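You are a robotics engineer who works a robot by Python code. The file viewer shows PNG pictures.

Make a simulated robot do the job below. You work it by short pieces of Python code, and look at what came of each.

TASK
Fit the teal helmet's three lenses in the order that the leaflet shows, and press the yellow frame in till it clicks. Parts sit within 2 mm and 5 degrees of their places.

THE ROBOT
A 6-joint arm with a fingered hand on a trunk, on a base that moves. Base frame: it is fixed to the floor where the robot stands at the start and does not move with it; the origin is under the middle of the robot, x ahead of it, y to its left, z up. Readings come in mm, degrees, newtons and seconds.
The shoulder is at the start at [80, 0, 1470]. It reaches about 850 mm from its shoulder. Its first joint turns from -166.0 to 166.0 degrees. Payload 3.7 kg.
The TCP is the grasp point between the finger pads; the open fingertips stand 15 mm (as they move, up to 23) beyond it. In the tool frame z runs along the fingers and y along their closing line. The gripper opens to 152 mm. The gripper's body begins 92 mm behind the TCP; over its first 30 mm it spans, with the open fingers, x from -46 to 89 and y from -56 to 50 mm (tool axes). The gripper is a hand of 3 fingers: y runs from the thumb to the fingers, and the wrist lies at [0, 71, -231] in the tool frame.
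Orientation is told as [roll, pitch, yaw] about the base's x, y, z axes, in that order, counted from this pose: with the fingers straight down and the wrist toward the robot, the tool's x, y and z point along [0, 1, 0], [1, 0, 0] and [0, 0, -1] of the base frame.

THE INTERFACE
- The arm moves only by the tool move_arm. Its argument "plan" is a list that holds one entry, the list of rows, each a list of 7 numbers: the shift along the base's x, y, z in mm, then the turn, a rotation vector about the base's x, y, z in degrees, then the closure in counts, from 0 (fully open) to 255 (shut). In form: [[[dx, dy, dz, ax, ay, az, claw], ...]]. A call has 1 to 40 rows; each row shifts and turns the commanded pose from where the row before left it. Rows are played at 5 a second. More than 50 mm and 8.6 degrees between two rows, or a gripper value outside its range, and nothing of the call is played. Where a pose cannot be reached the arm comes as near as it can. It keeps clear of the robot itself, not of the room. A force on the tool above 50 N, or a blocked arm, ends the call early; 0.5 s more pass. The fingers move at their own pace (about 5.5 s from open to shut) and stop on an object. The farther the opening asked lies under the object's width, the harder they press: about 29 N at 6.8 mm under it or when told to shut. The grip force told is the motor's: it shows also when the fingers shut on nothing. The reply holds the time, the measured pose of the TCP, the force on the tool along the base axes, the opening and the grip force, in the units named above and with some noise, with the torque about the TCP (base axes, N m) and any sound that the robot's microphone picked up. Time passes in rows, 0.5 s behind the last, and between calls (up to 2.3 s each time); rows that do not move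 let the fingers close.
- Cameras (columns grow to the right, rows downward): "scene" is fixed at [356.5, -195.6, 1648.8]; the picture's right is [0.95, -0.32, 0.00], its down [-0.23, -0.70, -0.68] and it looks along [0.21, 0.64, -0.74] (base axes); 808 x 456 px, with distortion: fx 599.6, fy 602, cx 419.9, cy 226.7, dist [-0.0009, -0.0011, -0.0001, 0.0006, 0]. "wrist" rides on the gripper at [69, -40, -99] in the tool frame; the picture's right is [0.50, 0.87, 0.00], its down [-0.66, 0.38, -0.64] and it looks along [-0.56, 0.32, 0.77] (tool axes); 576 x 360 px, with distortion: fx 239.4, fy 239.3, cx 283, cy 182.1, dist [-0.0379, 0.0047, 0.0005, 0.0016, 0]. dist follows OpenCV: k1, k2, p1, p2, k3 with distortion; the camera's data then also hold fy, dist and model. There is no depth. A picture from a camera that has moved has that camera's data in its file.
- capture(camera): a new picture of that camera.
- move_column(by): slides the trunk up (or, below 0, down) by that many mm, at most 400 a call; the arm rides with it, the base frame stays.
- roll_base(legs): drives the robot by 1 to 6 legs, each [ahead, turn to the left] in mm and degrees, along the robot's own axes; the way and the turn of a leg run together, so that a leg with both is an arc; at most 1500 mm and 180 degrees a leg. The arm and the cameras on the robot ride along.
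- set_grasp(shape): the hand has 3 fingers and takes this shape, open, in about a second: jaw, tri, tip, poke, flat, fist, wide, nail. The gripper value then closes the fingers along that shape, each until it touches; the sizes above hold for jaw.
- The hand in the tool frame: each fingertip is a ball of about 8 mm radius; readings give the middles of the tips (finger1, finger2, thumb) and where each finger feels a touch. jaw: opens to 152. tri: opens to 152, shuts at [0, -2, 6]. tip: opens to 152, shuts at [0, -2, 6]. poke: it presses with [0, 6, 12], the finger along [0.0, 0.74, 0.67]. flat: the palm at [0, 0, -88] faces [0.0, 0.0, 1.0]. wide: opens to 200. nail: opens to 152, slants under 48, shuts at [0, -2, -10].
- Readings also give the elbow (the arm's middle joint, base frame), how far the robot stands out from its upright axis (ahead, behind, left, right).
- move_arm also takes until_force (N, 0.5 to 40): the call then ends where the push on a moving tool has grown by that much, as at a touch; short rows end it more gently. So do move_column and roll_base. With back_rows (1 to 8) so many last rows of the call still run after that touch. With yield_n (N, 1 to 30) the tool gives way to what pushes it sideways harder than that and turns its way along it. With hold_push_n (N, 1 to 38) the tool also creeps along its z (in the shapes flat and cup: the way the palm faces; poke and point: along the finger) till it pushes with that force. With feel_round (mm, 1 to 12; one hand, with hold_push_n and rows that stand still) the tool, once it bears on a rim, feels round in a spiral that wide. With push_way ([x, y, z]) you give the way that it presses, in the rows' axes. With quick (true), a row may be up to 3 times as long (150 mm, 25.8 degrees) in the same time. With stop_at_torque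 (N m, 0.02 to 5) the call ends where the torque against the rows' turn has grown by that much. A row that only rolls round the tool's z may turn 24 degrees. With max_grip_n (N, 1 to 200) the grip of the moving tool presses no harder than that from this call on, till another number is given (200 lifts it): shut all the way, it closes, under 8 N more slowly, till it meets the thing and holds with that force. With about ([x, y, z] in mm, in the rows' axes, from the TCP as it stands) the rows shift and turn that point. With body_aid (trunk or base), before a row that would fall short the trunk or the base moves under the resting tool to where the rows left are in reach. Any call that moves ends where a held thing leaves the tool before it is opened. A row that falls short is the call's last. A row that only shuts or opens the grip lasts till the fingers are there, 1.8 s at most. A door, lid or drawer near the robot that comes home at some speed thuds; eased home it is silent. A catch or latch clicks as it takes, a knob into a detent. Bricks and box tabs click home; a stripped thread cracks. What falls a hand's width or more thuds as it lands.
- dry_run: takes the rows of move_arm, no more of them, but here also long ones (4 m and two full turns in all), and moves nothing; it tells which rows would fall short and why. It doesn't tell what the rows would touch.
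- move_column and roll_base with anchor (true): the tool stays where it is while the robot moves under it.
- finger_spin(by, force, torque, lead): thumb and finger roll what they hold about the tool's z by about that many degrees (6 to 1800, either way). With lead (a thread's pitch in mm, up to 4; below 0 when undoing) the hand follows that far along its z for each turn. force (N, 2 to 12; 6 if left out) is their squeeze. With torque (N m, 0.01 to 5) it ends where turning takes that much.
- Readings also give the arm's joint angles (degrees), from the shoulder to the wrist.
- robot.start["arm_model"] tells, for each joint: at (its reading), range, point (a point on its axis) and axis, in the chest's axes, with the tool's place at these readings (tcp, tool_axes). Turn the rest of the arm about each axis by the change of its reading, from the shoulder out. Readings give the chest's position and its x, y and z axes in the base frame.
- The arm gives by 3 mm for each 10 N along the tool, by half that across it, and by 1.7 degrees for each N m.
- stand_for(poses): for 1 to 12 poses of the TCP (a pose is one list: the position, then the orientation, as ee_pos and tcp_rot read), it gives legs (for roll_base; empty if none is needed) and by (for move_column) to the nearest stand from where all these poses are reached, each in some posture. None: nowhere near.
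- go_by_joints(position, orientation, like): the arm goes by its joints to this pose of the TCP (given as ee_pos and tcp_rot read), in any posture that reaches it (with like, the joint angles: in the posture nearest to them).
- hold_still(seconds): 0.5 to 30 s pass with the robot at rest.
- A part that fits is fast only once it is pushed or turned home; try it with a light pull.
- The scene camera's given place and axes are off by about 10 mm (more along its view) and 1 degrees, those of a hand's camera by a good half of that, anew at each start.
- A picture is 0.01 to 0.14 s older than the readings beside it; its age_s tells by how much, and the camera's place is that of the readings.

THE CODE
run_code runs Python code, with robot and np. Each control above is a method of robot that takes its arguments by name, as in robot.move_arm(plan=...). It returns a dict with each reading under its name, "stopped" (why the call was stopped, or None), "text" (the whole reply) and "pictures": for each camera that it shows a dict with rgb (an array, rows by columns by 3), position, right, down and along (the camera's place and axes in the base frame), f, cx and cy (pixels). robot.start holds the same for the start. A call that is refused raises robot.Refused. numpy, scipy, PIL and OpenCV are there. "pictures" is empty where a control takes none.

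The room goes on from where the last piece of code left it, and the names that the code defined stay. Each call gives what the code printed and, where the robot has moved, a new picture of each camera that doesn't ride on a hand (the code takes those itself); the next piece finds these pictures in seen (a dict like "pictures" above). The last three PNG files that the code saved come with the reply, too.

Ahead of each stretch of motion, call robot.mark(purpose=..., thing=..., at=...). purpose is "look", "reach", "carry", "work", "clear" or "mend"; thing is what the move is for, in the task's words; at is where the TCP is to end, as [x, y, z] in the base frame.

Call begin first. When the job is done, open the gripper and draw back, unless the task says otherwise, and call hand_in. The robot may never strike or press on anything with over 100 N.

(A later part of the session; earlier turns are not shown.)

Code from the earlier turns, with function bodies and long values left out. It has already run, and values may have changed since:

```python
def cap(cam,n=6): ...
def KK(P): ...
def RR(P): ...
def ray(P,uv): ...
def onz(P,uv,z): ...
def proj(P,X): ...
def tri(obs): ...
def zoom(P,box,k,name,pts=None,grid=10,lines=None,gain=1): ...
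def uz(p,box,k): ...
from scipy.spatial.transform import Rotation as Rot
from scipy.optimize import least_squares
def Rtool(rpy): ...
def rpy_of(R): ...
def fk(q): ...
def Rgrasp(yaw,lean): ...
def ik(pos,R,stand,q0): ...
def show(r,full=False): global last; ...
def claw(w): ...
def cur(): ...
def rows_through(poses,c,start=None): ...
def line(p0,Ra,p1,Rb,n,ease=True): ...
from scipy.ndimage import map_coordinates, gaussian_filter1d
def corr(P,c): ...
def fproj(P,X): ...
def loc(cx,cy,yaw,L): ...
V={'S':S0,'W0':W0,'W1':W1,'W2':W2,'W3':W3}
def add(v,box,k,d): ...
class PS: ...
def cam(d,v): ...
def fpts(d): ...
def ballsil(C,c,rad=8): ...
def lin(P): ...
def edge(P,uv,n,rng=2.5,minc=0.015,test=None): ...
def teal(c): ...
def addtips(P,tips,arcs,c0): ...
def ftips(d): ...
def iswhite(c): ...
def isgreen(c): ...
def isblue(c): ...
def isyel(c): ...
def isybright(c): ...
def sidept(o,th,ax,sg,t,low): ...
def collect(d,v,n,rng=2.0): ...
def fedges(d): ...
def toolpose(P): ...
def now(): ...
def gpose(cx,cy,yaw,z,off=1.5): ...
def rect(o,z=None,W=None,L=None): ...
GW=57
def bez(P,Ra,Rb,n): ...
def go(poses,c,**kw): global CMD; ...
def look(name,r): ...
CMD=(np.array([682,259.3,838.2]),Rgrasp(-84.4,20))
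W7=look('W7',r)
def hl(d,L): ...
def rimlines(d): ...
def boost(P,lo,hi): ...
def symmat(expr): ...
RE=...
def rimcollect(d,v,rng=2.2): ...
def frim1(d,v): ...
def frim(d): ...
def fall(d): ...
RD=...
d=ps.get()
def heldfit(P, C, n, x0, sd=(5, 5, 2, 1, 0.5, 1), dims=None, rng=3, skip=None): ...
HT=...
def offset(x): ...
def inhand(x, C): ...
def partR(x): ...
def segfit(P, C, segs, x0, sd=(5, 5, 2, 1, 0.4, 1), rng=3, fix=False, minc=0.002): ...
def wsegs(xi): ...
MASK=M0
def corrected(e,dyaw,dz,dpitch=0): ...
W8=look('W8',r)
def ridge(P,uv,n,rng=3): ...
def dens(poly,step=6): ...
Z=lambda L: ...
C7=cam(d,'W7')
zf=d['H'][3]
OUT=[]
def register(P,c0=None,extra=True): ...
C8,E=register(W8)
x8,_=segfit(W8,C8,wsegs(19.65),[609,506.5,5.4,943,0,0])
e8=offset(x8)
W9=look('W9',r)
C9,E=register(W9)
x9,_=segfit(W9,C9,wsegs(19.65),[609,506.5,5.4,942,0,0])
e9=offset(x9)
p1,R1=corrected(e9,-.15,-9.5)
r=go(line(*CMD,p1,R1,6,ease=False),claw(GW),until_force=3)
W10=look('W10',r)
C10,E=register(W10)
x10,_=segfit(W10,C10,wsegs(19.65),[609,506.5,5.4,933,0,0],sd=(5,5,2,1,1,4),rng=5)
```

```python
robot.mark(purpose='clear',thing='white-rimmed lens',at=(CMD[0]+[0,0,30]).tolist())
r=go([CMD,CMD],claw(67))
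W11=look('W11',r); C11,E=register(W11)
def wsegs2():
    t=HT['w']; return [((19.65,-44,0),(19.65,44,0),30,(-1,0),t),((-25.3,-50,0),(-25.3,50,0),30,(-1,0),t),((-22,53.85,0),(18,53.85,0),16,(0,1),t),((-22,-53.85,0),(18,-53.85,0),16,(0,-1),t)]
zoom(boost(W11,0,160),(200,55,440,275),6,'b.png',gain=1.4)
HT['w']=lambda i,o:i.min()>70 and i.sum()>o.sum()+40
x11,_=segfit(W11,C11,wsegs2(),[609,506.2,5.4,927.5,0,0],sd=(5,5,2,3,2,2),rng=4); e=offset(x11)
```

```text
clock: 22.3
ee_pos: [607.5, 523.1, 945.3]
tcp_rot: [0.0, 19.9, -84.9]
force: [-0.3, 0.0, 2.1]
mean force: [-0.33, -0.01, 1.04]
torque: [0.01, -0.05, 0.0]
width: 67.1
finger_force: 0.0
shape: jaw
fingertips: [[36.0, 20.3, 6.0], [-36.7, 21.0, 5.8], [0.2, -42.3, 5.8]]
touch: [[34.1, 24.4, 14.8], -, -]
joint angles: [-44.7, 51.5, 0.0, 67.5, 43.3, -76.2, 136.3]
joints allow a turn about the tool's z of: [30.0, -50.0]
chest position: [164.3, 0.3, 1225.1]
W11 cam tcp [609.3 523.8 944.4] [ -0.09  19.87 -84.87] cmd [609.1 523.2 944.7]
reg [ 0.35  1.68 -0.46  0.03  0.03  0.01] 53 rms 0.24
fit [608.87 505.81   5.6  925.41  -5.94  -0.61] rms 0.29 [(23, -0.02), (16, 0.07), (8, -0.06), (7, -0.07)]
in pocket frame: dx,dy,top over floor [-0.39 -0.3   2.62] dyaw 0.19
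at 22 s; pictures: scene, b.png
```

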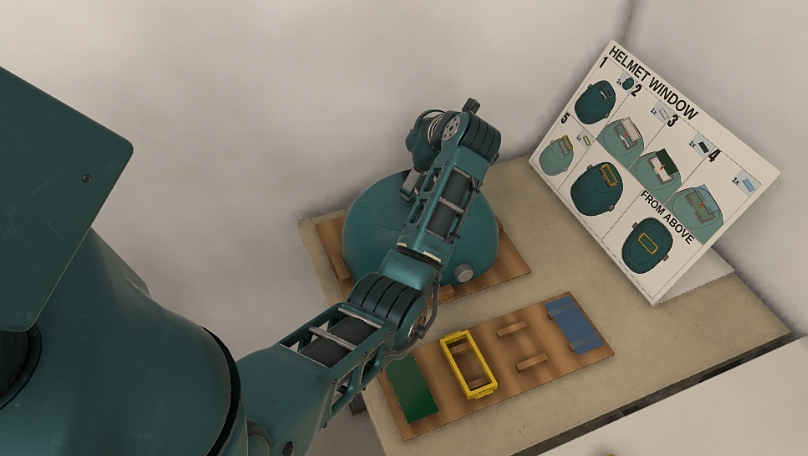

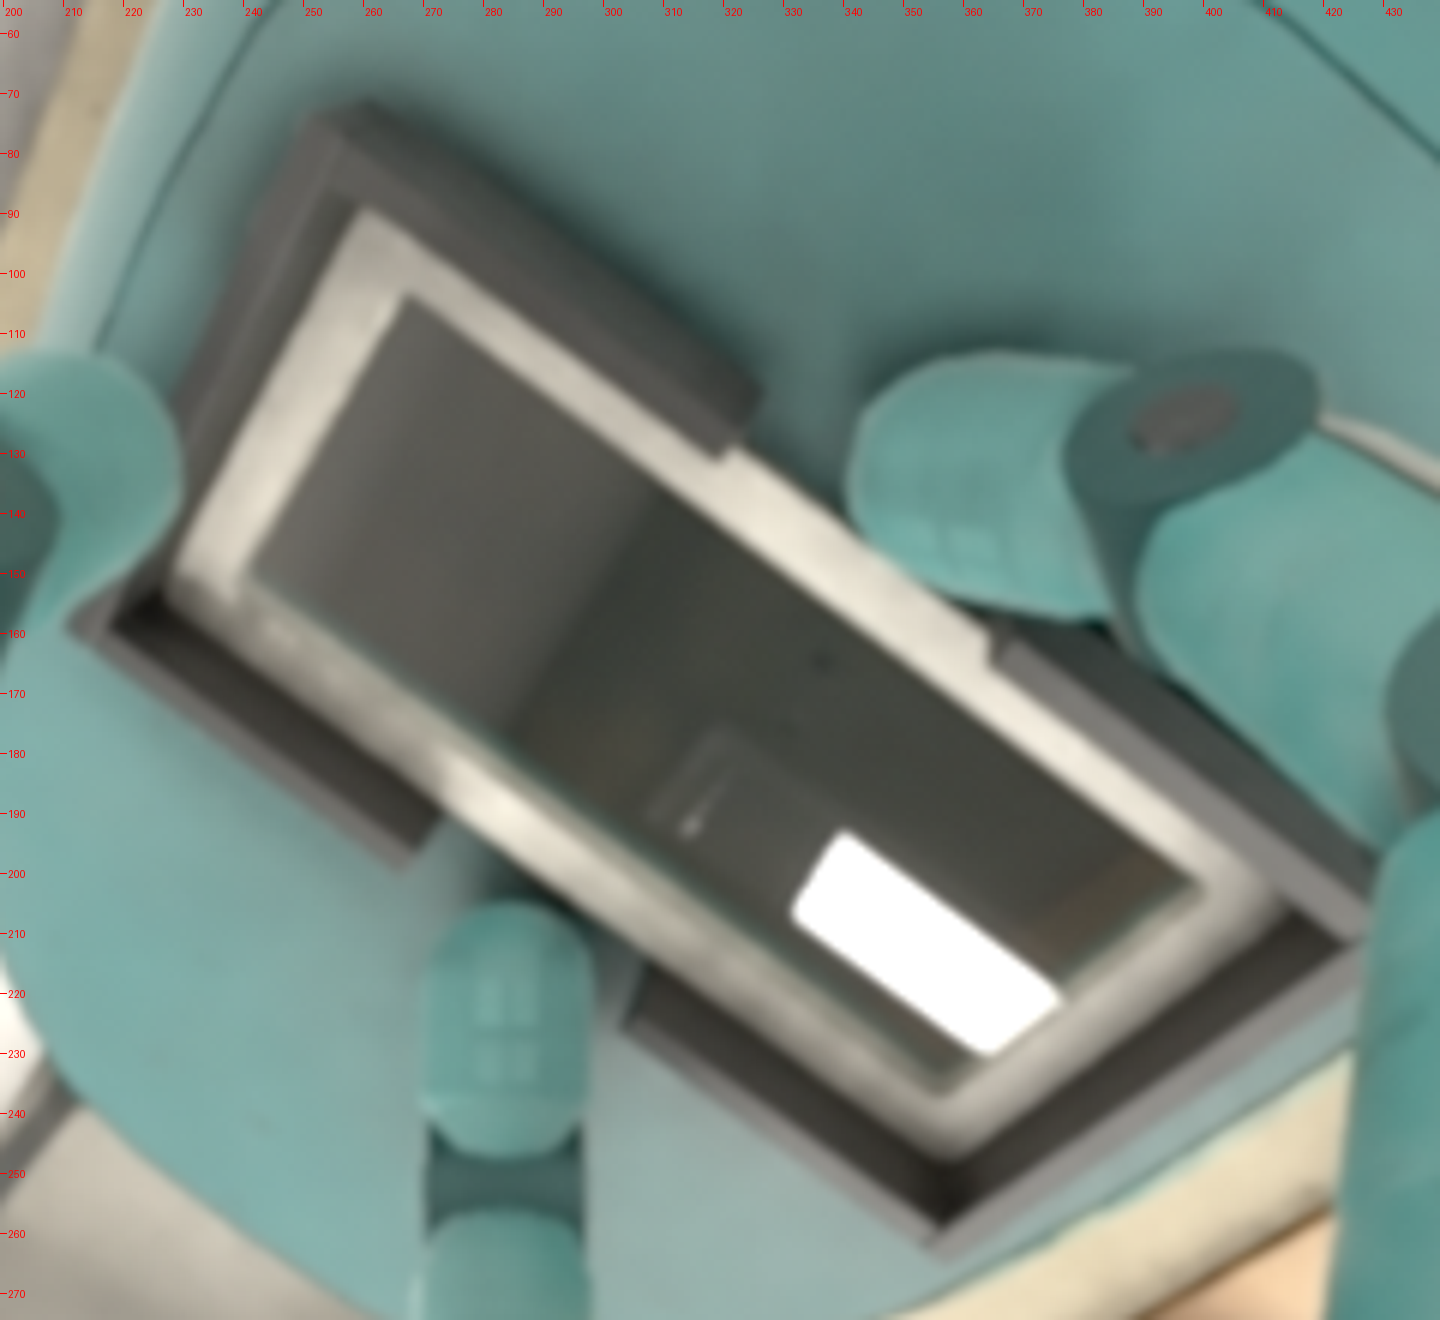

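```python
RE['W11']=[('xi,17,h','xi,50,h',10),('xi,-18,h','xi,-42,h',8),('-xo,18,h','-xo,54,h',10),('-xo,-18,h','-xo,-54,h',10),('-xi,18,h','-xi,50,h',10),('-xi,-18,h','-xi,-50,h',10),
('-22,-yi,h','22,-yi,h',12),('-26,-yo,h','20,-yo,h',12),('6,yo,h','27,yo,h',8),('6,yi,h','23,yi,h',8),('xo,-18,h','xo,-45,h',8),('xo,18,h','xo,50,h',8),('-xi,n,5','-xi,n,h-1',3),('-xo+1,-n,h','-xi-1,-n,h',2),('xi+1,n,h','xo-1,n,h',2),('xi+1,-n,h','xo-1,-n,h',2)]
V['W11']=W11
def cdelta(P,C):
    R=RR(P); return np.r_[R@(C['position']-P['position']),np.degrees(Rot.from_matrix(RR(C)@R.T).as_rotvec())]
p3=PS(); p3.add('H',d['H'],[3,3,1,.3]); p3.add('HG',d['HG'],[.3,1,1,1,1,1,1,1,1])
dd=dict(d); dd['W11']=cdelta(W11,C11)-d['cw']
for it in range(3):
    RD11=rimcollect({**dd,**p3.get()},'W11',2 if it==0 else 1.3); RD['W11']=RD11
    p3.solve(lambda q:frim1({**dd,**q},'W11')/.3,loss='soft_l1')
p3.pr(); q={**dd,**p3.get()}; print(d['H'],d['HG'])
r_=frim1(q,'W11'); v='W11'; print([(RE[v][j][0],(RD[v][2]==j).sum().item(),r_[RD[v][2]==j].mean().round(2).item()) for j in sorted(set(RD[v][2]))])
del RD['W11']; del V['W11']
zoom(boost(W11,0,160),(200,55,440,275),6,'b.png',gain=1.4,pts=RD11[1][:,:2],lines=[fproj(C11,L) for L in rimlines(q)])
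```

```text
H [608.83 506.3    5.29 922.77] +- [0.23 0.1  0.04 0.29]
HG [13.41 29.79 58.11 26.28 54.41 14.29 20.36 49.01  3.54] +- [0.29 0.11 0.22 0.1  0.2  0.09 1.   1.   1.  ]
[609.22259787 506.14854927   5.41851847 922.78956305] [13.43077103 29.90896752 58.5299062  26.14889774 54.45136885 14.33436878 20.35842416 49.00771938  3.53743264]
[('xi,17,h', 10, 0.03), ('xi,-18,h', 8, 0.02), ('-xo,18,h', 10, 0.01), ('-xo,-18,h', 10, 0.02), ('-xi,18,h', 10, -0.0), ('-xi,-18,h', 10, -0.01), ('-22,-yi,h', 12, -0.18), ('-26,-yo,h', 12, 0.28), ('6,yo,h', 7, 0.71), ('6,yi,h', 8, -0.39), ('xo,-18,h', 8, -0.07), ('xo,18,h', 8, -0.09), ('-xi,n,5', 3, 0.04), ('-xo+1,-n,h', 2, -0.7), ('xi+1,n,h', 2, -0.17), ('xi+1,-n,h', 1, 0.06)]
at 22 s; pictures: b.png
```

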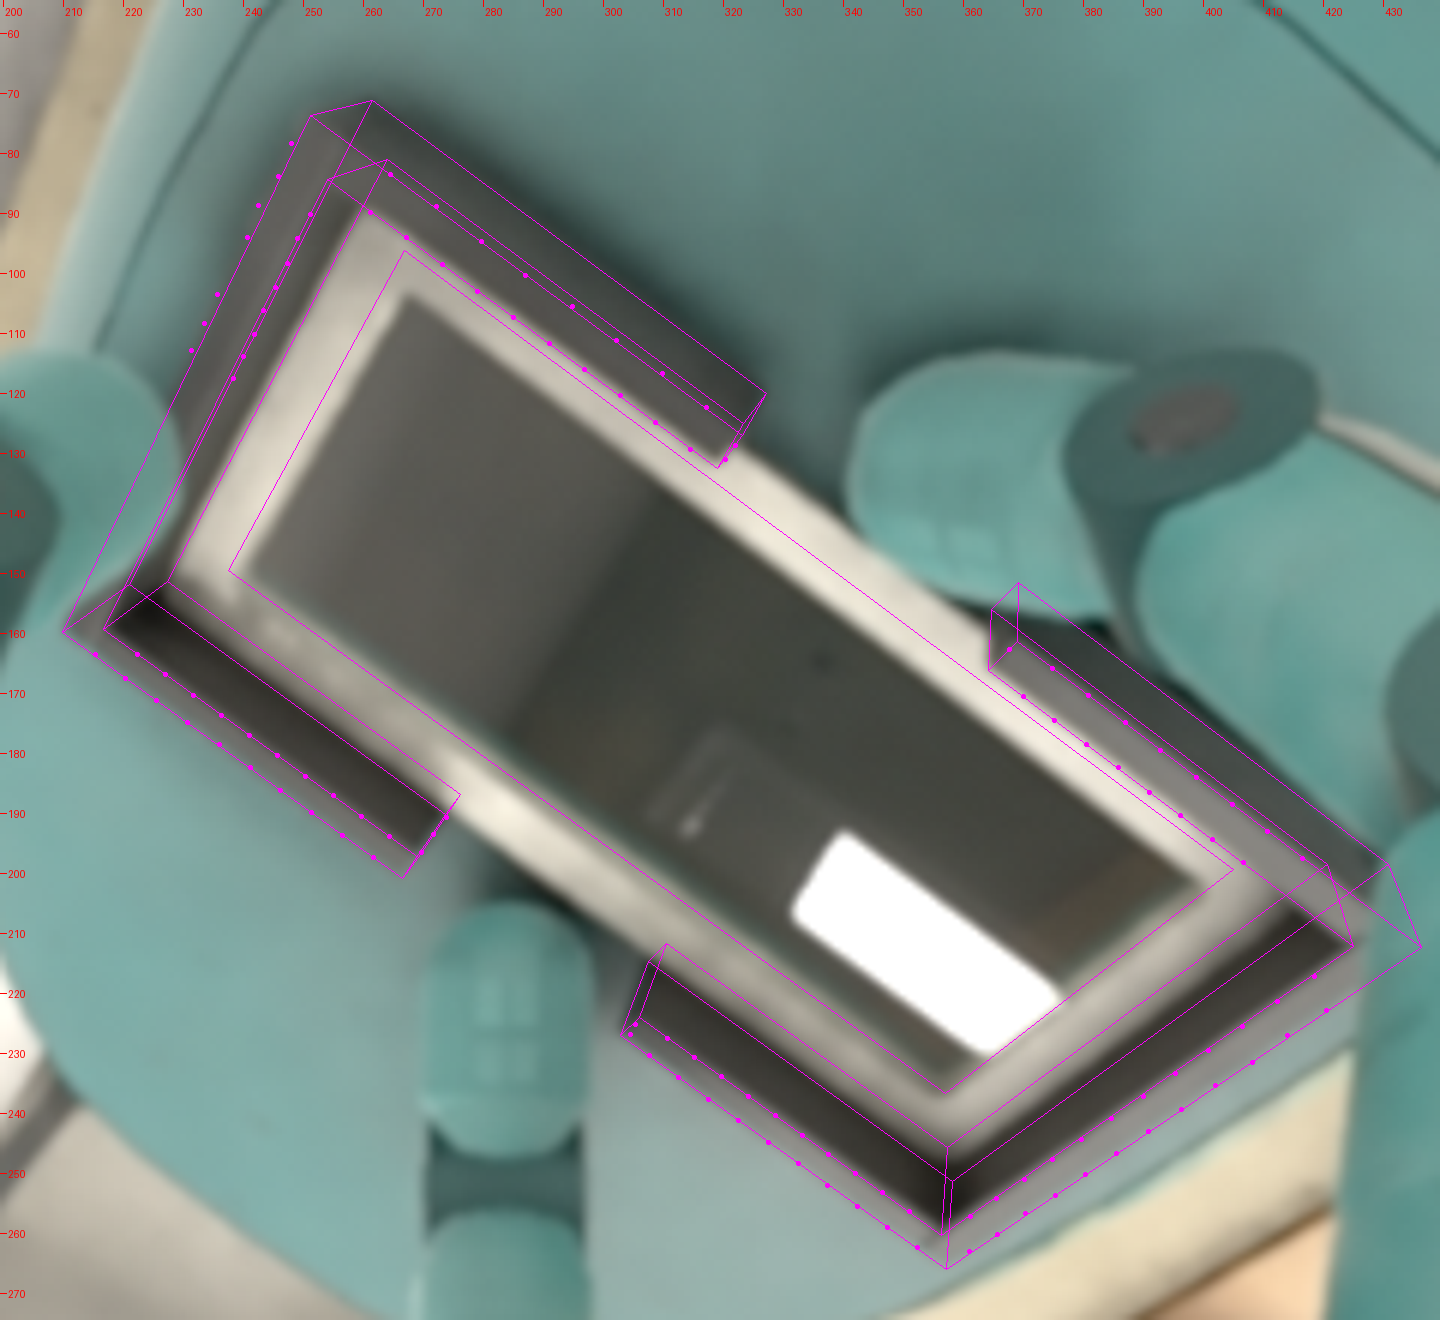

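```python
d['H']=np.array([608.87,506.25,5.3,922.78]); d['HG']=q['HG'].copy()
def check(path):
    q_=np.array(last['joint angles']); Q=[];El=[]
    for pp,Rr in path:
        q_,e,pts=ik(pp,Rr,(164.6,.5,.2,1225),q_); Q.append(q_); El.append(pts[3]); print(pp.round(),q_.round(),round(e,1),pts[3].round())
o=d['g']; pg,Rgr=gpose(o[0],o[1],o[2],801.5,off=1.2)
path=bez([CMD[0],CMD[0]+[0,0,85],[510,255,1010],pg+[0,0,18]],CMD[1],Rgr,15); check(path)
print(robot.dry_run(plan=[rows_through(path,claw(76),CMD)])['text'])
```

```text
[609. 522. 954.] [-45.  52.   0.  69.  43. -77. 137.] 0.0 [ 450.  206. 1043.]
[606. 515. 968.] [-44.  52.   0.  72.  43. -80. 140.] 0.0 [ 451.  205. 1043.]
[600. 498. 981.] [-44.  51.   0.  79.  43. -84. 143.] 0.0 [ 451.  198. 1035.]
[590. 473. 990.] [-42.  48.   0.  87.  44. -89. 146.] 0.0 [ 449.  187. 1022.]
[578. 442. 993.] [-40.  44.   0.  96.  45. -94. 149.] 0.0 [ 445.  172. 1006.]
[565. 408. 991.] [-38.  40.   0. 105.  47. -98. 151.] 0.0 [439. 154. 988.]
[550. 373. 983.] [ -35.   36.    0.  113.   50. -102.  153.] 0.0 [430. 133. 969.]
[536. 339. 969.] [ -32.   31.    0.  121.   53. -104.  154.] 0.0 [417. 110. 949.]
[522. 308. 950.] [ -29.   25.    0.  126.   55. -106.  153.] 0.0 [398.  87. 931.]
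[510. 282. 927.] [ -26.   19.    0.  130.   57. -106.  150.] 0.0 [375.  64. 914.]
[500. 263. 902.] [ -23.   13.    0.  131.   58. -105.  145.] 0.0 [348.  46. 901.]
[492. 251. 877.] [ -22.    9.    0.  131.   58. -103.  140.] 0.0 [324.  33. 893.]
[487. 245. 856.] [ -21.    5.    0.  130.   58. -101.  136.] 0.0 [306.  24. 888.]
[484. 242. 840.] [-21.   3.   0. 129.  58. -99. 133.] 0.0 [293.  19. 886.]
[483. 241. 832.] [-21.   2.   0. 128.  58. -98. 131.] 0.0 [287.  17. 885.]
every row is in reach
fingertips at the last pose, as now bent (base frame): [[521.0, 227.0, 818.0], [449.0, 220.0, 818.0], [479.0, 282.0, 839.0]]
at 22 s; pictures: scene
```

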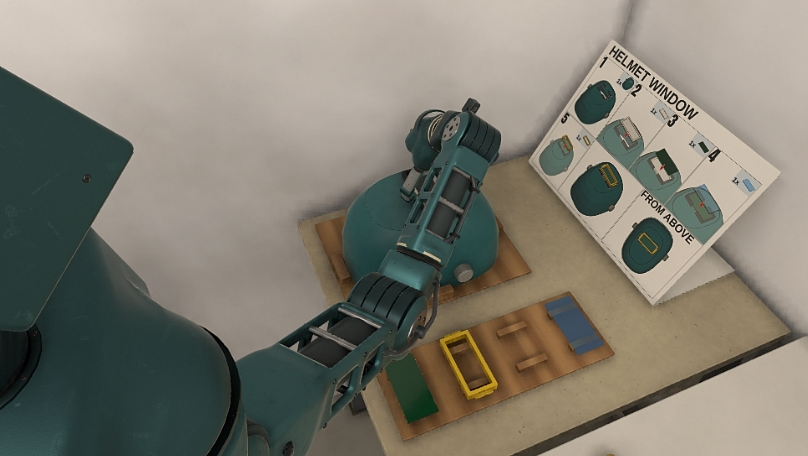

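```python
robot.mark(purpose='reach',thing='green lens',at=pg.tolist())
up=[(CMD[0]+[0,0.3,6],CMD[1]),(CMD[0]+[0,0.5,16],CMD[1])]
path=up+bez([up[-1][0],up[-1][0]+[0,0,60],[510,255,1010],pg+[0,0,16]],CMD[1],Rgr,14)
r=go(path,[claw(67)]*2+[claw(76)]*14)
W12=look('W12',r)
zoom(W12,(130,40,500,300),4,'a.png',grid=20,gain=1.3,lines=[fproj(corr(W12,d['cw']),rect(d['g']))])
S12=cap('scene',8); zoom(S12,(385,150,480,235),10,'b.png',gain=1.3)
```

```text
clock: 25.9
ee_pos: [479.9, 239.7, 828.2]
tcp_rot: [0.0, 19.9, -84.3]
force: [-0.4, 0.4, 0.4]
torque: [-0.02, 0.03, -0.02]
width: 74.9
finger_force: 0.1
shape: jaw
fingertips: [[39.6, 22.6, 7.1], [-39.9, 23.3, 7.3], [0.2, -45.6, 6.3]]
joint angles: [-20.4, 1.0, 0.0, 127.8, 57.7, -98.0, 130.5]
joints allow a turn about the tool's z of: [40.0, -30.0]
chest position: [164.6, 0.5, 1225.1]
W12 cam tcp [480.6 238.9 829.5] [  0.13  20.07 -84.22] cmd [483.  241.2 829.6]
at 26 s; pictures: scene, a.png, b.png
```

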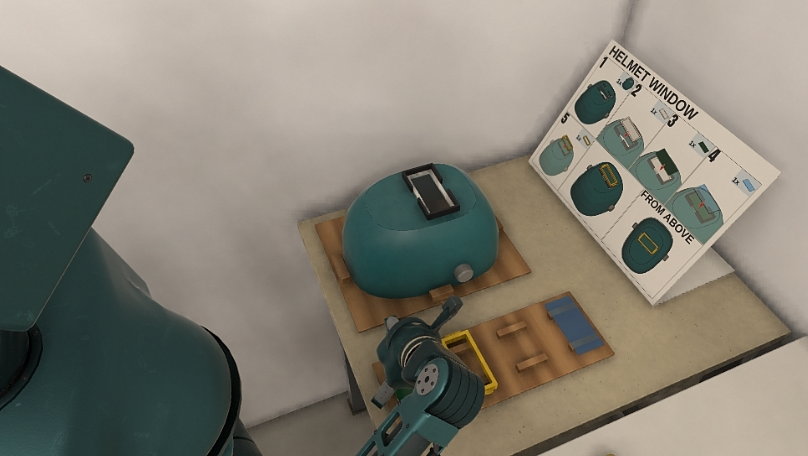

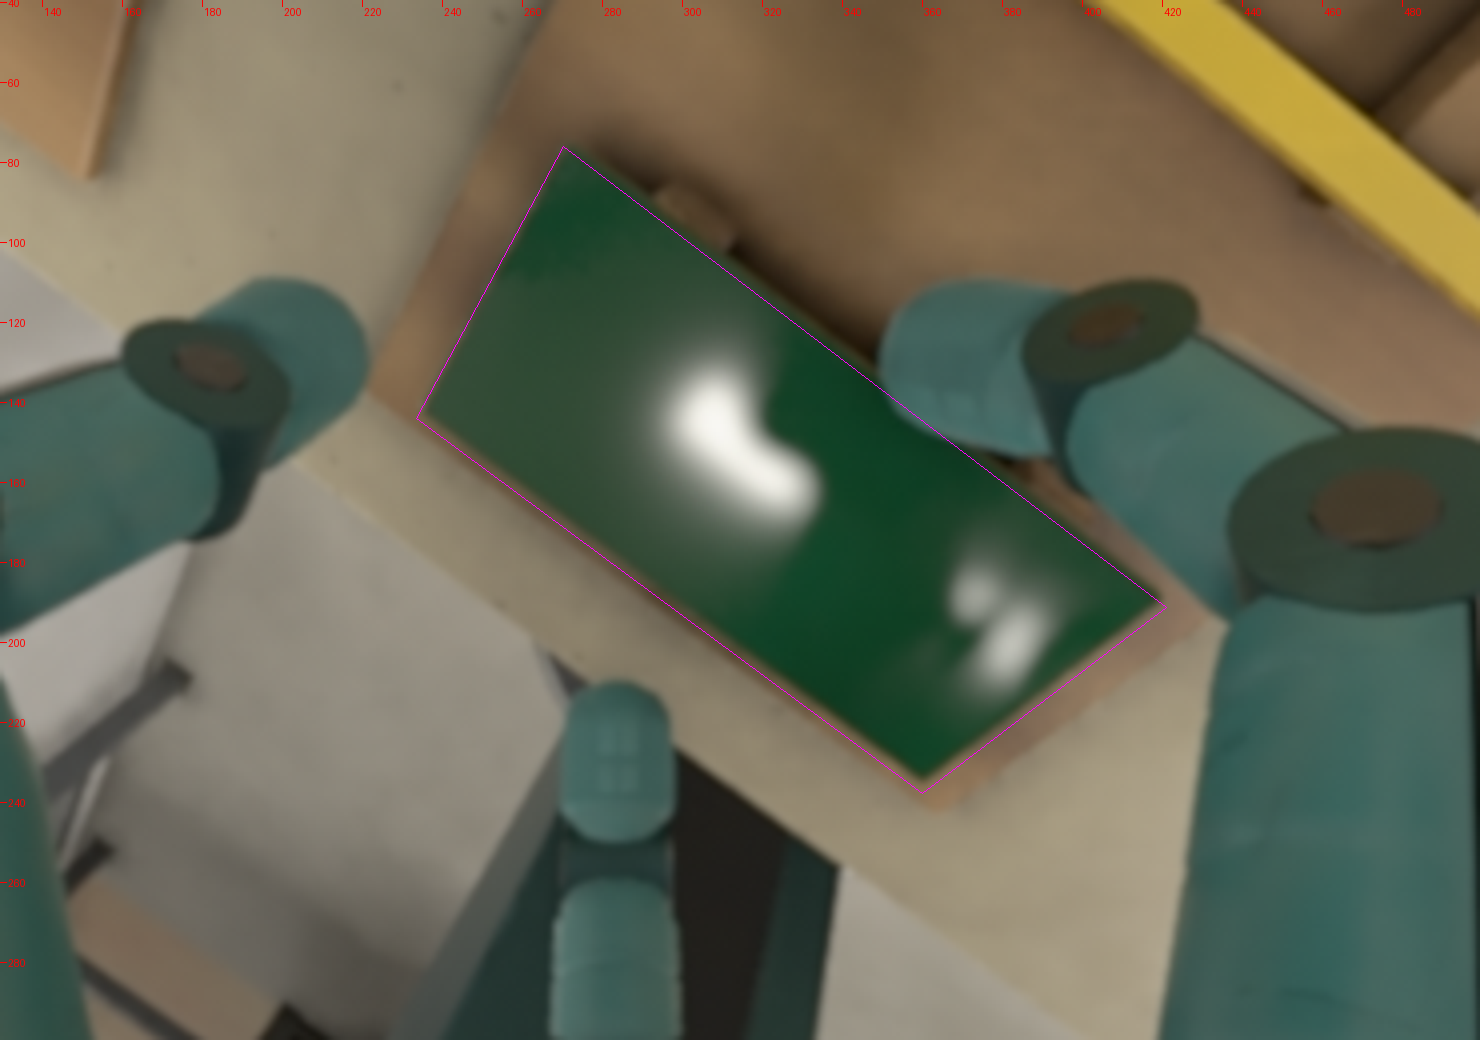

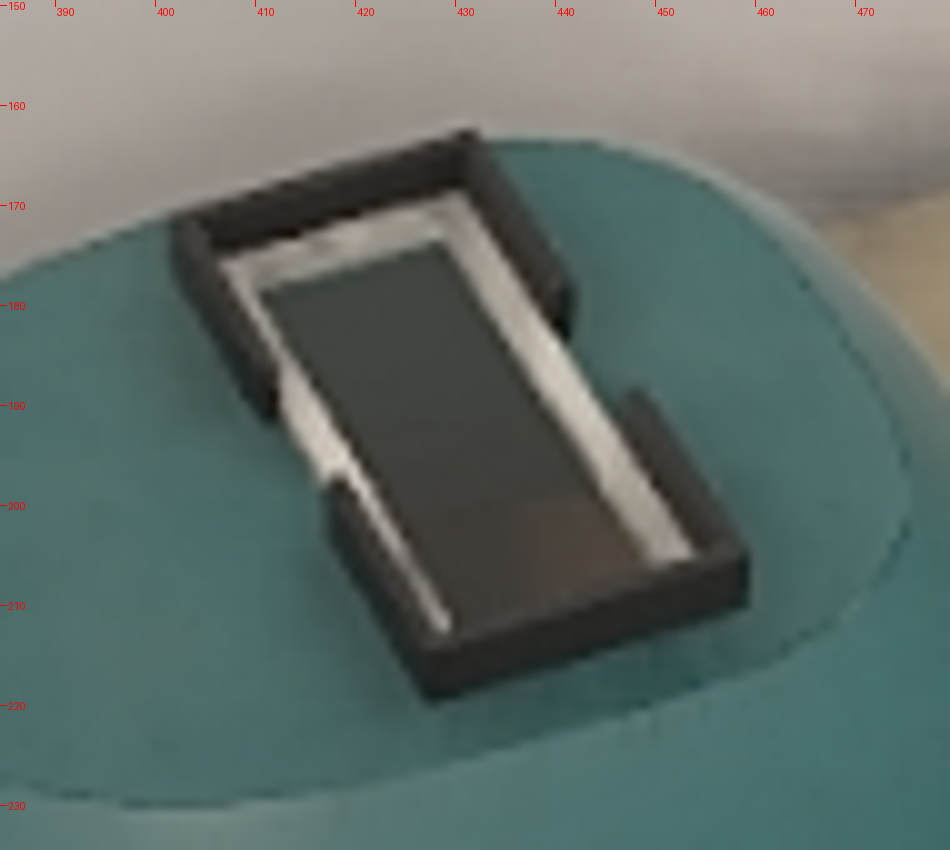

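```python
HW,HL=25.33,53.85
def lsegs(test,th=None):
    S=[((-HW,-50,0),(-HW,50,0),30,(-1,0),test),((-22,HL,0),(22,HL,0),16,(0,1),test),((-22,-HL,0),(22,-HL,0),16,(0,-1),test)]
    if th is not None: S.append(((HW,-50,-th),(HW,50,-th),30,(1,0),test))
    return S
C12=corr(W12,d['cw'])
tg_=lambda i,o:i[1]>i[0]*1.1 and o[0]>o[1]
x12,E=segfit(W12,C12,lsegs(tg_),[485.5,225.5,5.5,801.5,0,0],sd=(5,5,2,2,.1,.2),rng=4)
for th in(2,3,4): _,E2=segfit(W12,C12,lsegs(tg_,th),x12,fix=True,rng=3,minc=.001)
print(inhand(x12,C12))
zoom(W12,(210,55,430,265),6,'a.png',gain=1.5,pts=E2[:,4:6])
```

```text
fit [485.15 224.83   5.46 800.88  -0.     0.01] rms 0.1 [(28, 0.0), (12, 0.0), (14, 0.0)]
fit [485.15 224.83   5.46 800.88  -0.     0.01] rms 0.21 [(28, 0.0), (12, 0.02), (14, 0.0), (12, -0.06)]
fit [485.15 224.83   5.46 800.88  -0.     0.01] rms 0.27 [(28, 0.0), (12, 0.02), (14, 0.0), (12, 0.4)]
fit [485.15 224.83   5.46 800.88  -0.     0.01] rms 0.39 [(28, 0.0), (12, 0.02), (14, 0.0), (12, 0.85)]
[ 3.07993348 23.4090557  21.93997948]
at 26 s; pictures: a.png
```

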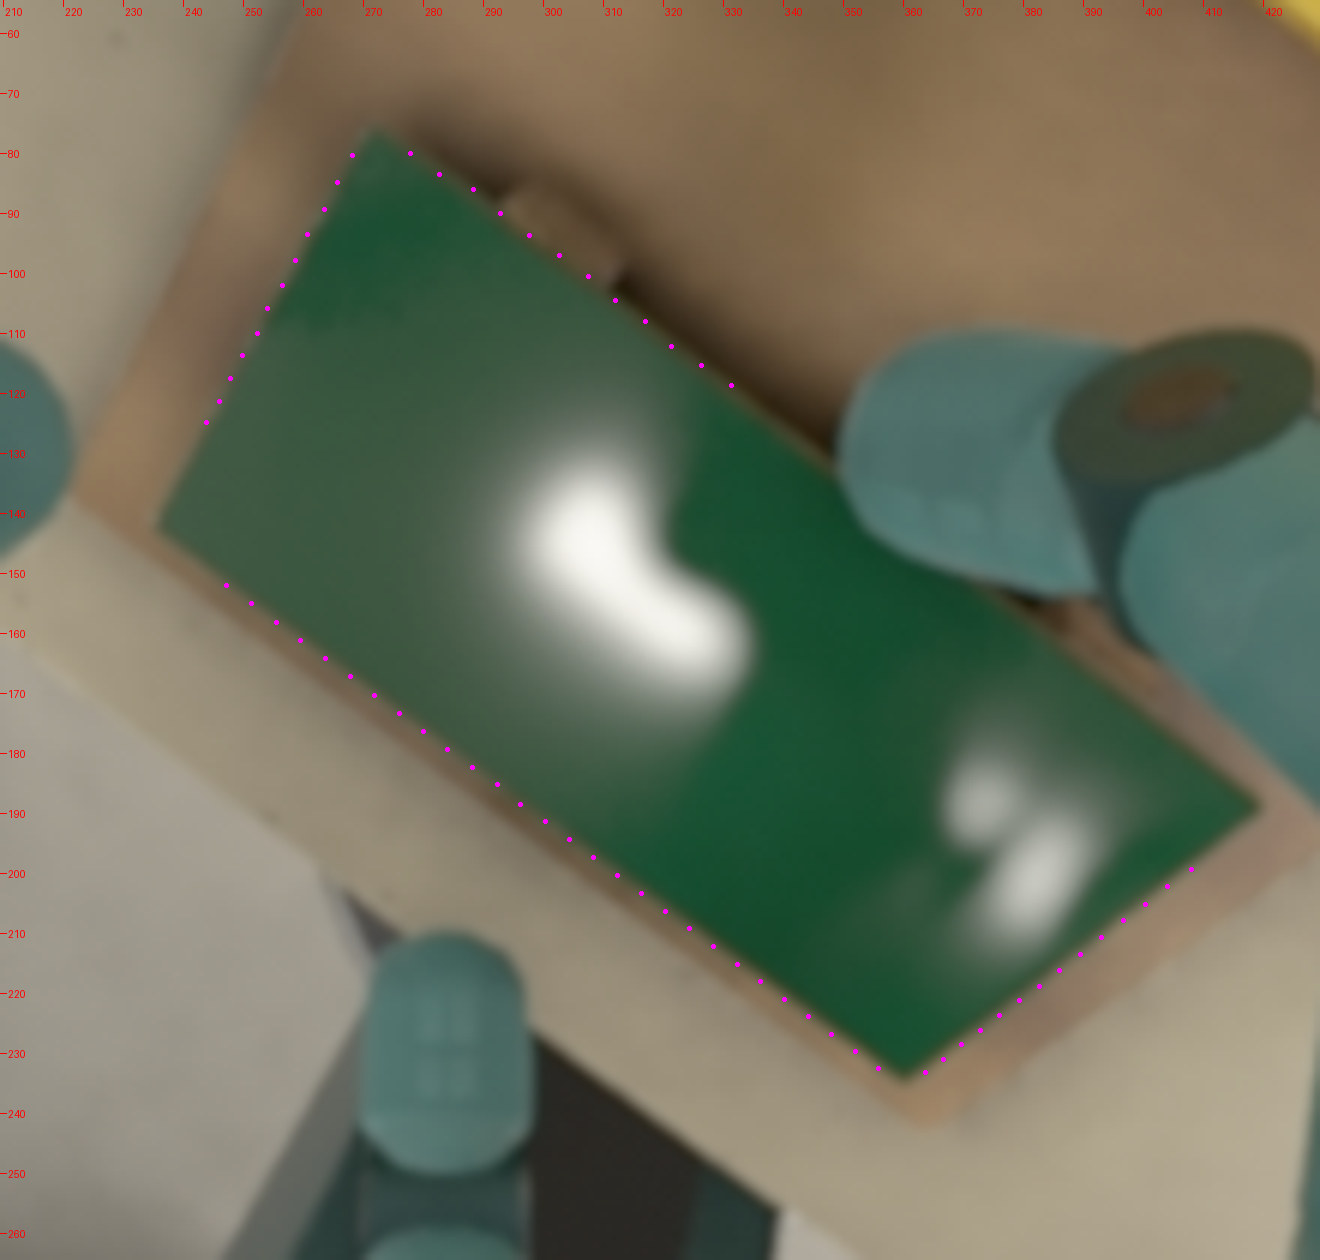

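```python
TGT=np.array([-0.5,19.5,5.0])
def tograsp(x,C,P,tgt=TGT):
    Rm=toolpose(P)[1]; dy=x[2]-(rpy_of(Rm)[2]+90); Q=Rot.from_euler('z',dy,degrees=True).as_matrix()
    c=CMD[0]+CMD[1]@inhand(x,C); R=Q@CMD[1]; print('dyaw',dy); return c-R@tgt,R
p1,R1=tograsp(x12,C12,W12); print(p1)
r=go(line(*CMD,p1,R1,4),claw(73))
W13=look('W13',r); C13=corr(W13,d['cw'])
x13,E=segfit(W13,C13,lsegs(tg_),x12,sd=(5,5,2,2,.1,.2),rng=4); print(inhand(x13,C13))
```

```text
dyaw -0.32163822561368516
[486.4774102  243.65446527 812.31278492]
clock: 27.2
ee_pos: [484.6, 242.8, 812.0]
tcp_rot: [0.0, 19.9, -84.3]
force: [0.6, 0.7, -0.1]
torque: [-0.03, 0.02, 0.01]
width: 72.8
finger_force: 0.1
shape: jaw
fingertips: [[39.3, 22.3, 7.1], [-38.8, 22.1, 6.8], [-0.5, -44.9, 6.6]]
joint angles: [-20.7, 0.6, 0.0, 123.9, 57.1, -95.5, 127.0]
joints allow a turn about the tool's z of: [40.0, -30.0]
chest position: [164.7, 0.4, 1225.1]
W13 cam tcp [486.3 243.2 812.2] [ -0.05  20.06 -84.39] cmd [486.5 243.7 812.3]
fit [484.17 225.27   5.37 801.21  -0.     0.06] rms 0.25 [(20, 0.01), (6, 0.01), (15, -0.0)]
[-3.90581972 20.31181339  4.31548812]
at 27 s; pictures: scene
```

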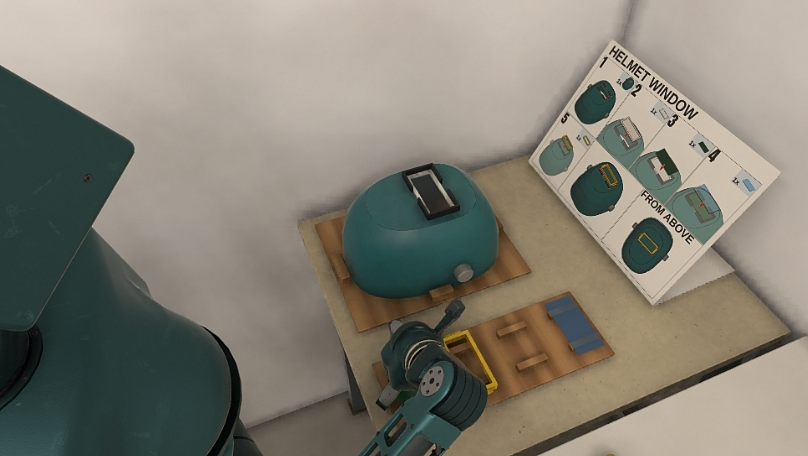

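```python
p1=CMD[0]+CMD[1]@np.array([-2.9,0.7,-0.5])
r=go(line(*CMD,p1,CMD[1],2)+[(p1,CMD[1])]*3,[claw(73),claw(70),claw(GW),claw(GW),claw(GW)])
W14=look('W14',r); C14=corr(W14,d['cw'])
x14,E=segfit(W14,C14,lsegs(tg_),x12,sd=(5,5,2,2,.1,.2),rng=4); print(inhand(x14,C14))
zoom(W14,(200,55,440,275),6,'a.png',gain=1.5,pts=E[:,4:6])
```

```text
clock: 29.1
ee_pos: [483.6, 240.7, 812.5]
tcp_rot: [0.0, 19.9, -84.3]
force: [0.3, -0.1, 0.5]
mean force: [-0.31, 0.1, 0.13]
torque: [-0.02, 0.01, 0.03]
width: 58.4
finger_force: 0.1
shape: jaw
fingertips: [[33.2, 19.3, 5.9], [-32.7, 19.7, 5.9], [0.1, -36.3, 6.2]]
touch: [[25.2, 19.2, 5.8], [-25.9, 18.9, 6.1], -]
joint angles: [-20.7, 0.1, 0.0, 124.4, 57.1, -95.5, 127.0]
joints allow a turn about the tool's z of: [40.0, -30.0]
chest position: [164.6, 0.4, 1225.1]
W14 cam tcp [484.3 241.6 812.5] [  0.11  20.08 -84.29] cmd [483.7 242.6 812.5]
fit [484.63 225.31   5.93 801.52  -0.01   0.06] rms 0.3 [(22, -0.04), (7, -0.01), (14, 0.0)]
[-1.32865183 19.02035985  4.78174166]
at 29 s; pictures: scene, a.png
```

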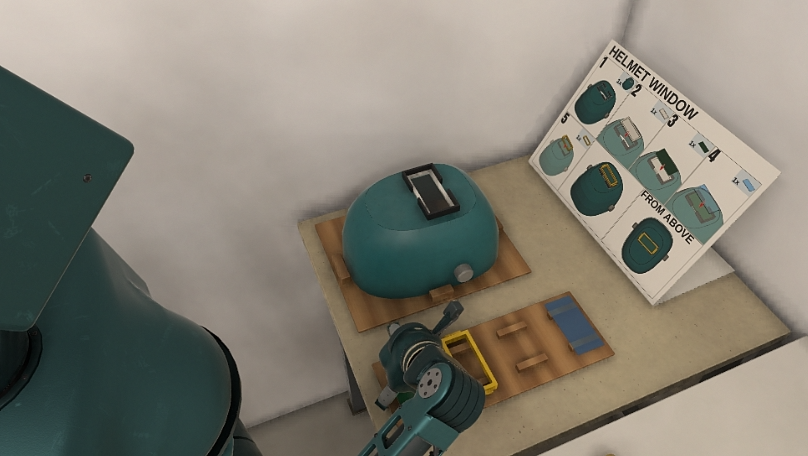

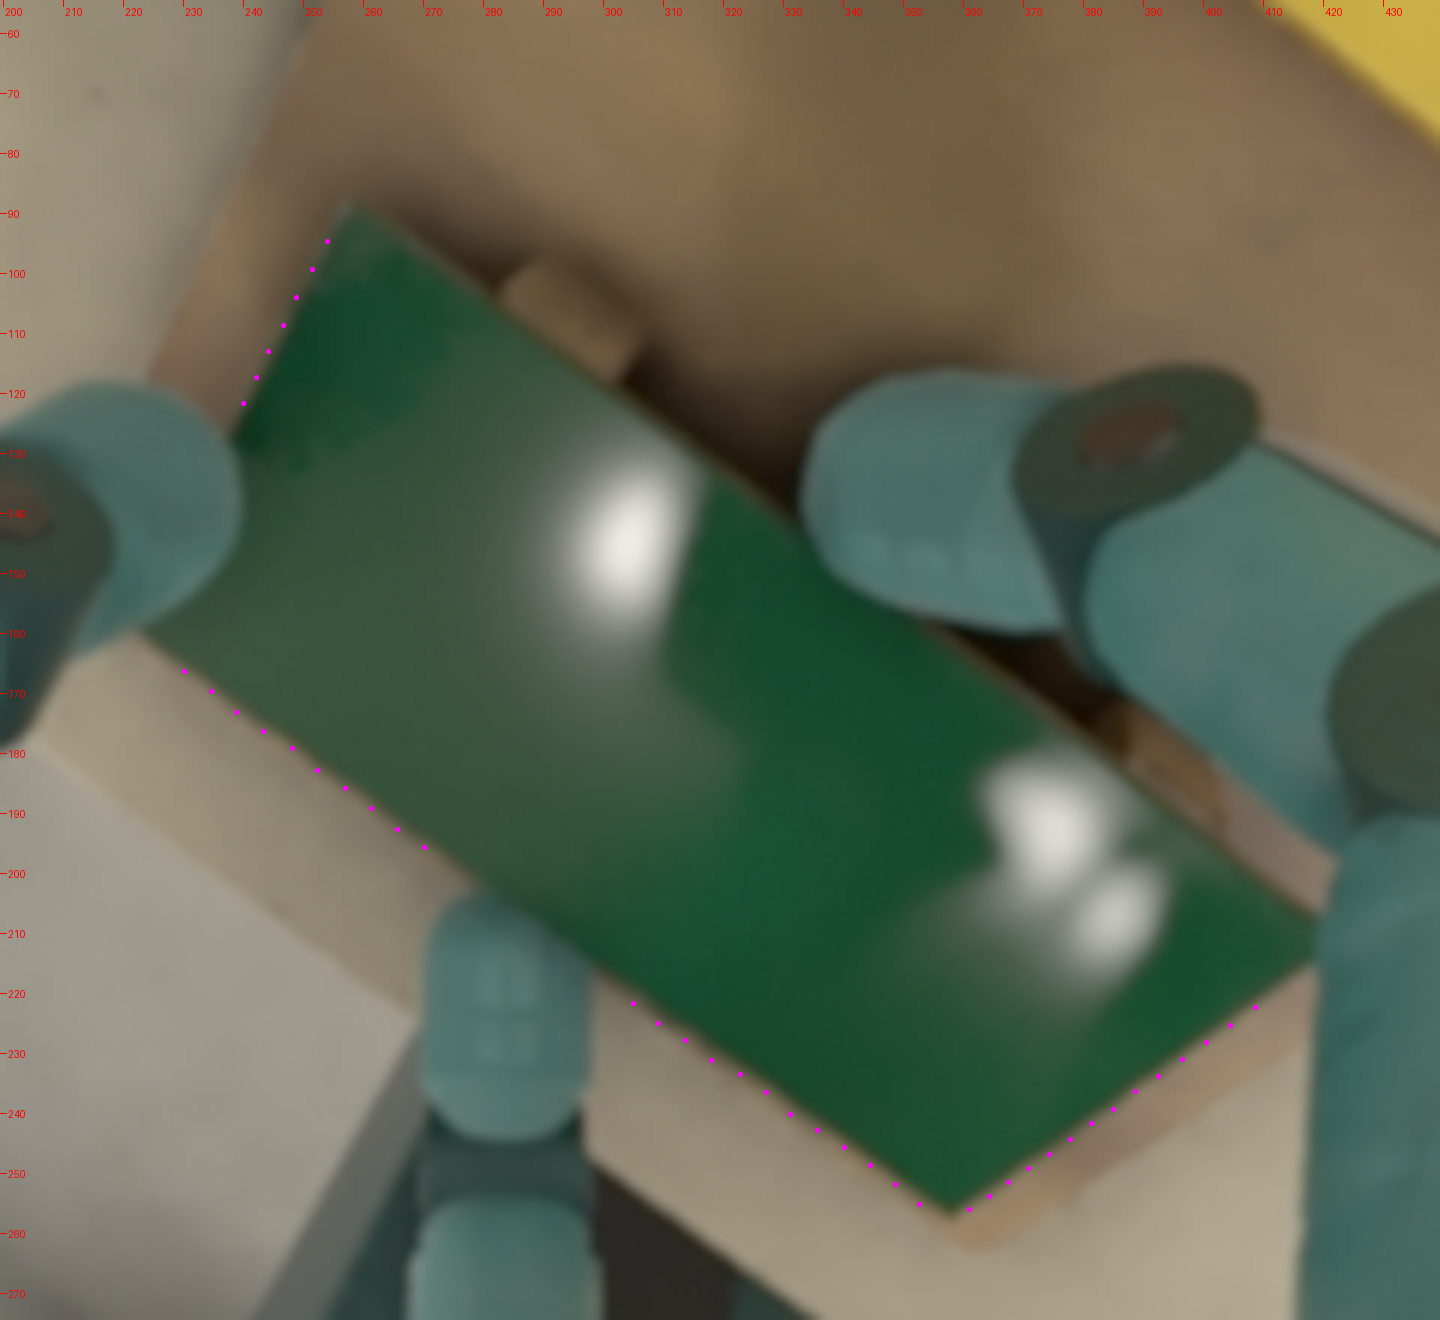

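```python
H_=d['H']
def placepose(ih,dyaw_in,top):
    R=Rgrasp(H_[2]-dyaw_in-90,19.8); return np.array([H_[0],H_[1],H_[3]+top])-R@ih,R
robot.mark(purpose='carry',thing='green lens',at=[609,523,945])
r=go([(CMD[0]+[0,0,z],CMD[1]) for z in (3,9,17,25)],claw(GW))
W15=look('W15',r); C15=corr(W15,d['cw'])
x15,E=segfit(W15,C15,lsegs(tg_),x14+[0,0,0,25,0,0],sd=(5,5,2,2,.1,1),rng=4); ih=inhand(x15,C15); print(ih)
dyi=x15[2]-(rpy_of(toolpose(W15)[1])[2]+90); print(dyi)
zoom(W15,(200,55,440,275),5,'b.png',gain=1.5,pts=E[:,4:6])
if np.linalg.norm(ih-[-1.2,18.8,5])<1.5 and abs(x15[5])<1.5:
    ph,Rh=placepose(ih,dyi,28); ph=ph+[1.0,-.5,0]
    r=go(bez([CMD[0],[500,250,1000],ph+[0,-40,55],ph],CMD[1],Rh,16),claw(GW))
    W16=look('W16',r); C16,E=register(W16)
    zoom(boost(W16,0,160),(200,55,440,275),6,'a.png',gain=1.4)
```

```text
clock: 30.4
ee_pos: [484.3, 241.9, 837.3]
tcp_rot: [0.0, 19.9, -84.3]
force: [-0.6, 0.2, -0.2]
torque: [-0.05, 0.0, -0.02]
width: 56.6
finger_force: 0.1
shape: jaw
fingertips: [[32.3, 18.5, 6.1], [-32.3, 19.7, 6.9], [0.1, -36.3, 6.2]]
touch: [[25.3, 19.0, 5.7], [-25.9, 19.0, 6.7], -]
joint angles: [-20.6, 2.6, 0.0, 127.7, 57.7, -98.7, 131.9]
joints allow a turn about the tool's z of: [40.0, -30.0]
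chest position: [164.7, 0.5, 1225.1]
W15 cam tcp [485.1 241.8 837.5] [  0.1   20.03 -84.23] cmd [483.7 242.6 837.5]
fit [486.51 225.75   5.15 826.3   -0.04   3.91] rms 0.09 [(22, 0.0), (6, 0.0), (14, 0.0)]
[-0.2529127  18.97133696  4.96122109]
-0.6188916621826444
at 30 s; pictures: scene, b.png
```

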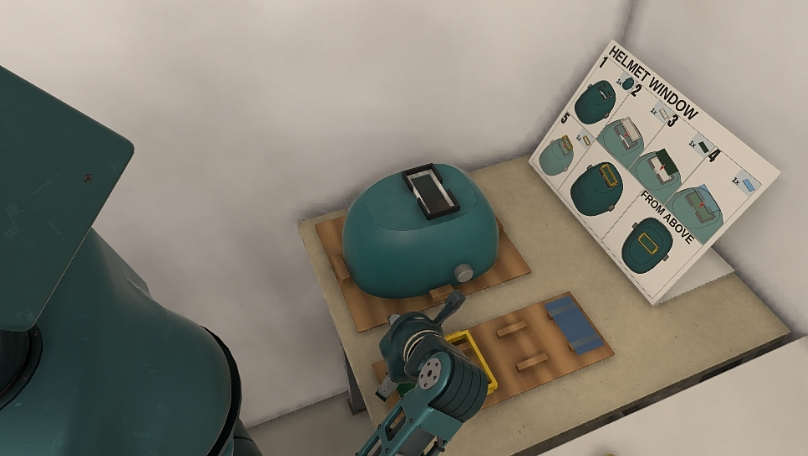

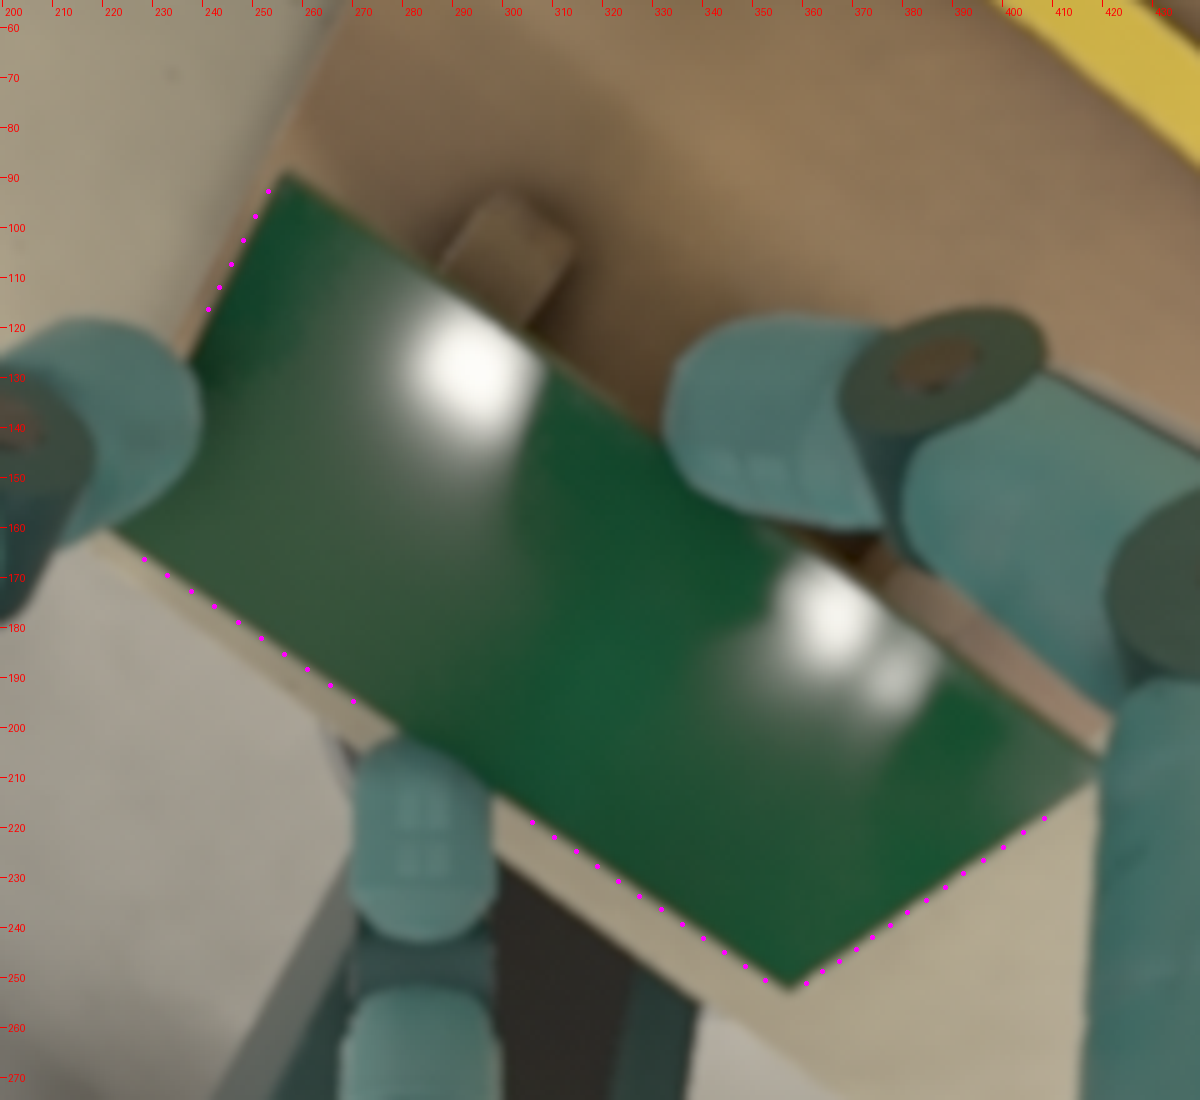

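```python
GW=53.5
ph,Rh=placepose(ih+[-.5,-.6,0],0,32); ph=ph+[0.5,-.5,0]
r=go(bez([CMD[0],[500,250,1005],ph+[0,-40,55],ph],CMD[1],Rh,17),claw(GW))
W16=look('W16',r); C16,E=register(W16)
zoom(boost(W16,0,160),(200,55,440,275),6,'a.png',gain=1.4)
```

```text
clock: 34.3
ee_pos: [611.9, 522.0, 964.1]
tcp_rot: [-0.1, 19.9, -84.3]
force: [0.2, -0.8, -0.5]
torque: [0.03, 0.0, -0.01]
width: 53.6
finger_force: 0.1
shape: jaw
fingertips: [[30.8, 17.6, 6.3], [-31.9, 17.2, 6.5], [0.8, -35.8, 7.3]]
touch: [[25.3, 17.2, 6.0], [-25.5, 18.5, 6.2], -]
joint angles: [-44.4, 53.3, 0.0, 68.4, 43.4, -78.5, 137.6]
joints allow a turn about the tool's z of: [30.0, -60.0]
chest position: [164.7, 0.6, 1225.1]
W16 cam tcp [611.7 521.7 966.7] [ -0.1   19.93 -84.31] cmd [608.7 521.4 965.7]
reg [-0.5   0.16  1.06  0.01 -0.02 -0.03] 56 rms 0.14
at 34 s; pictures: scene, a.png
```

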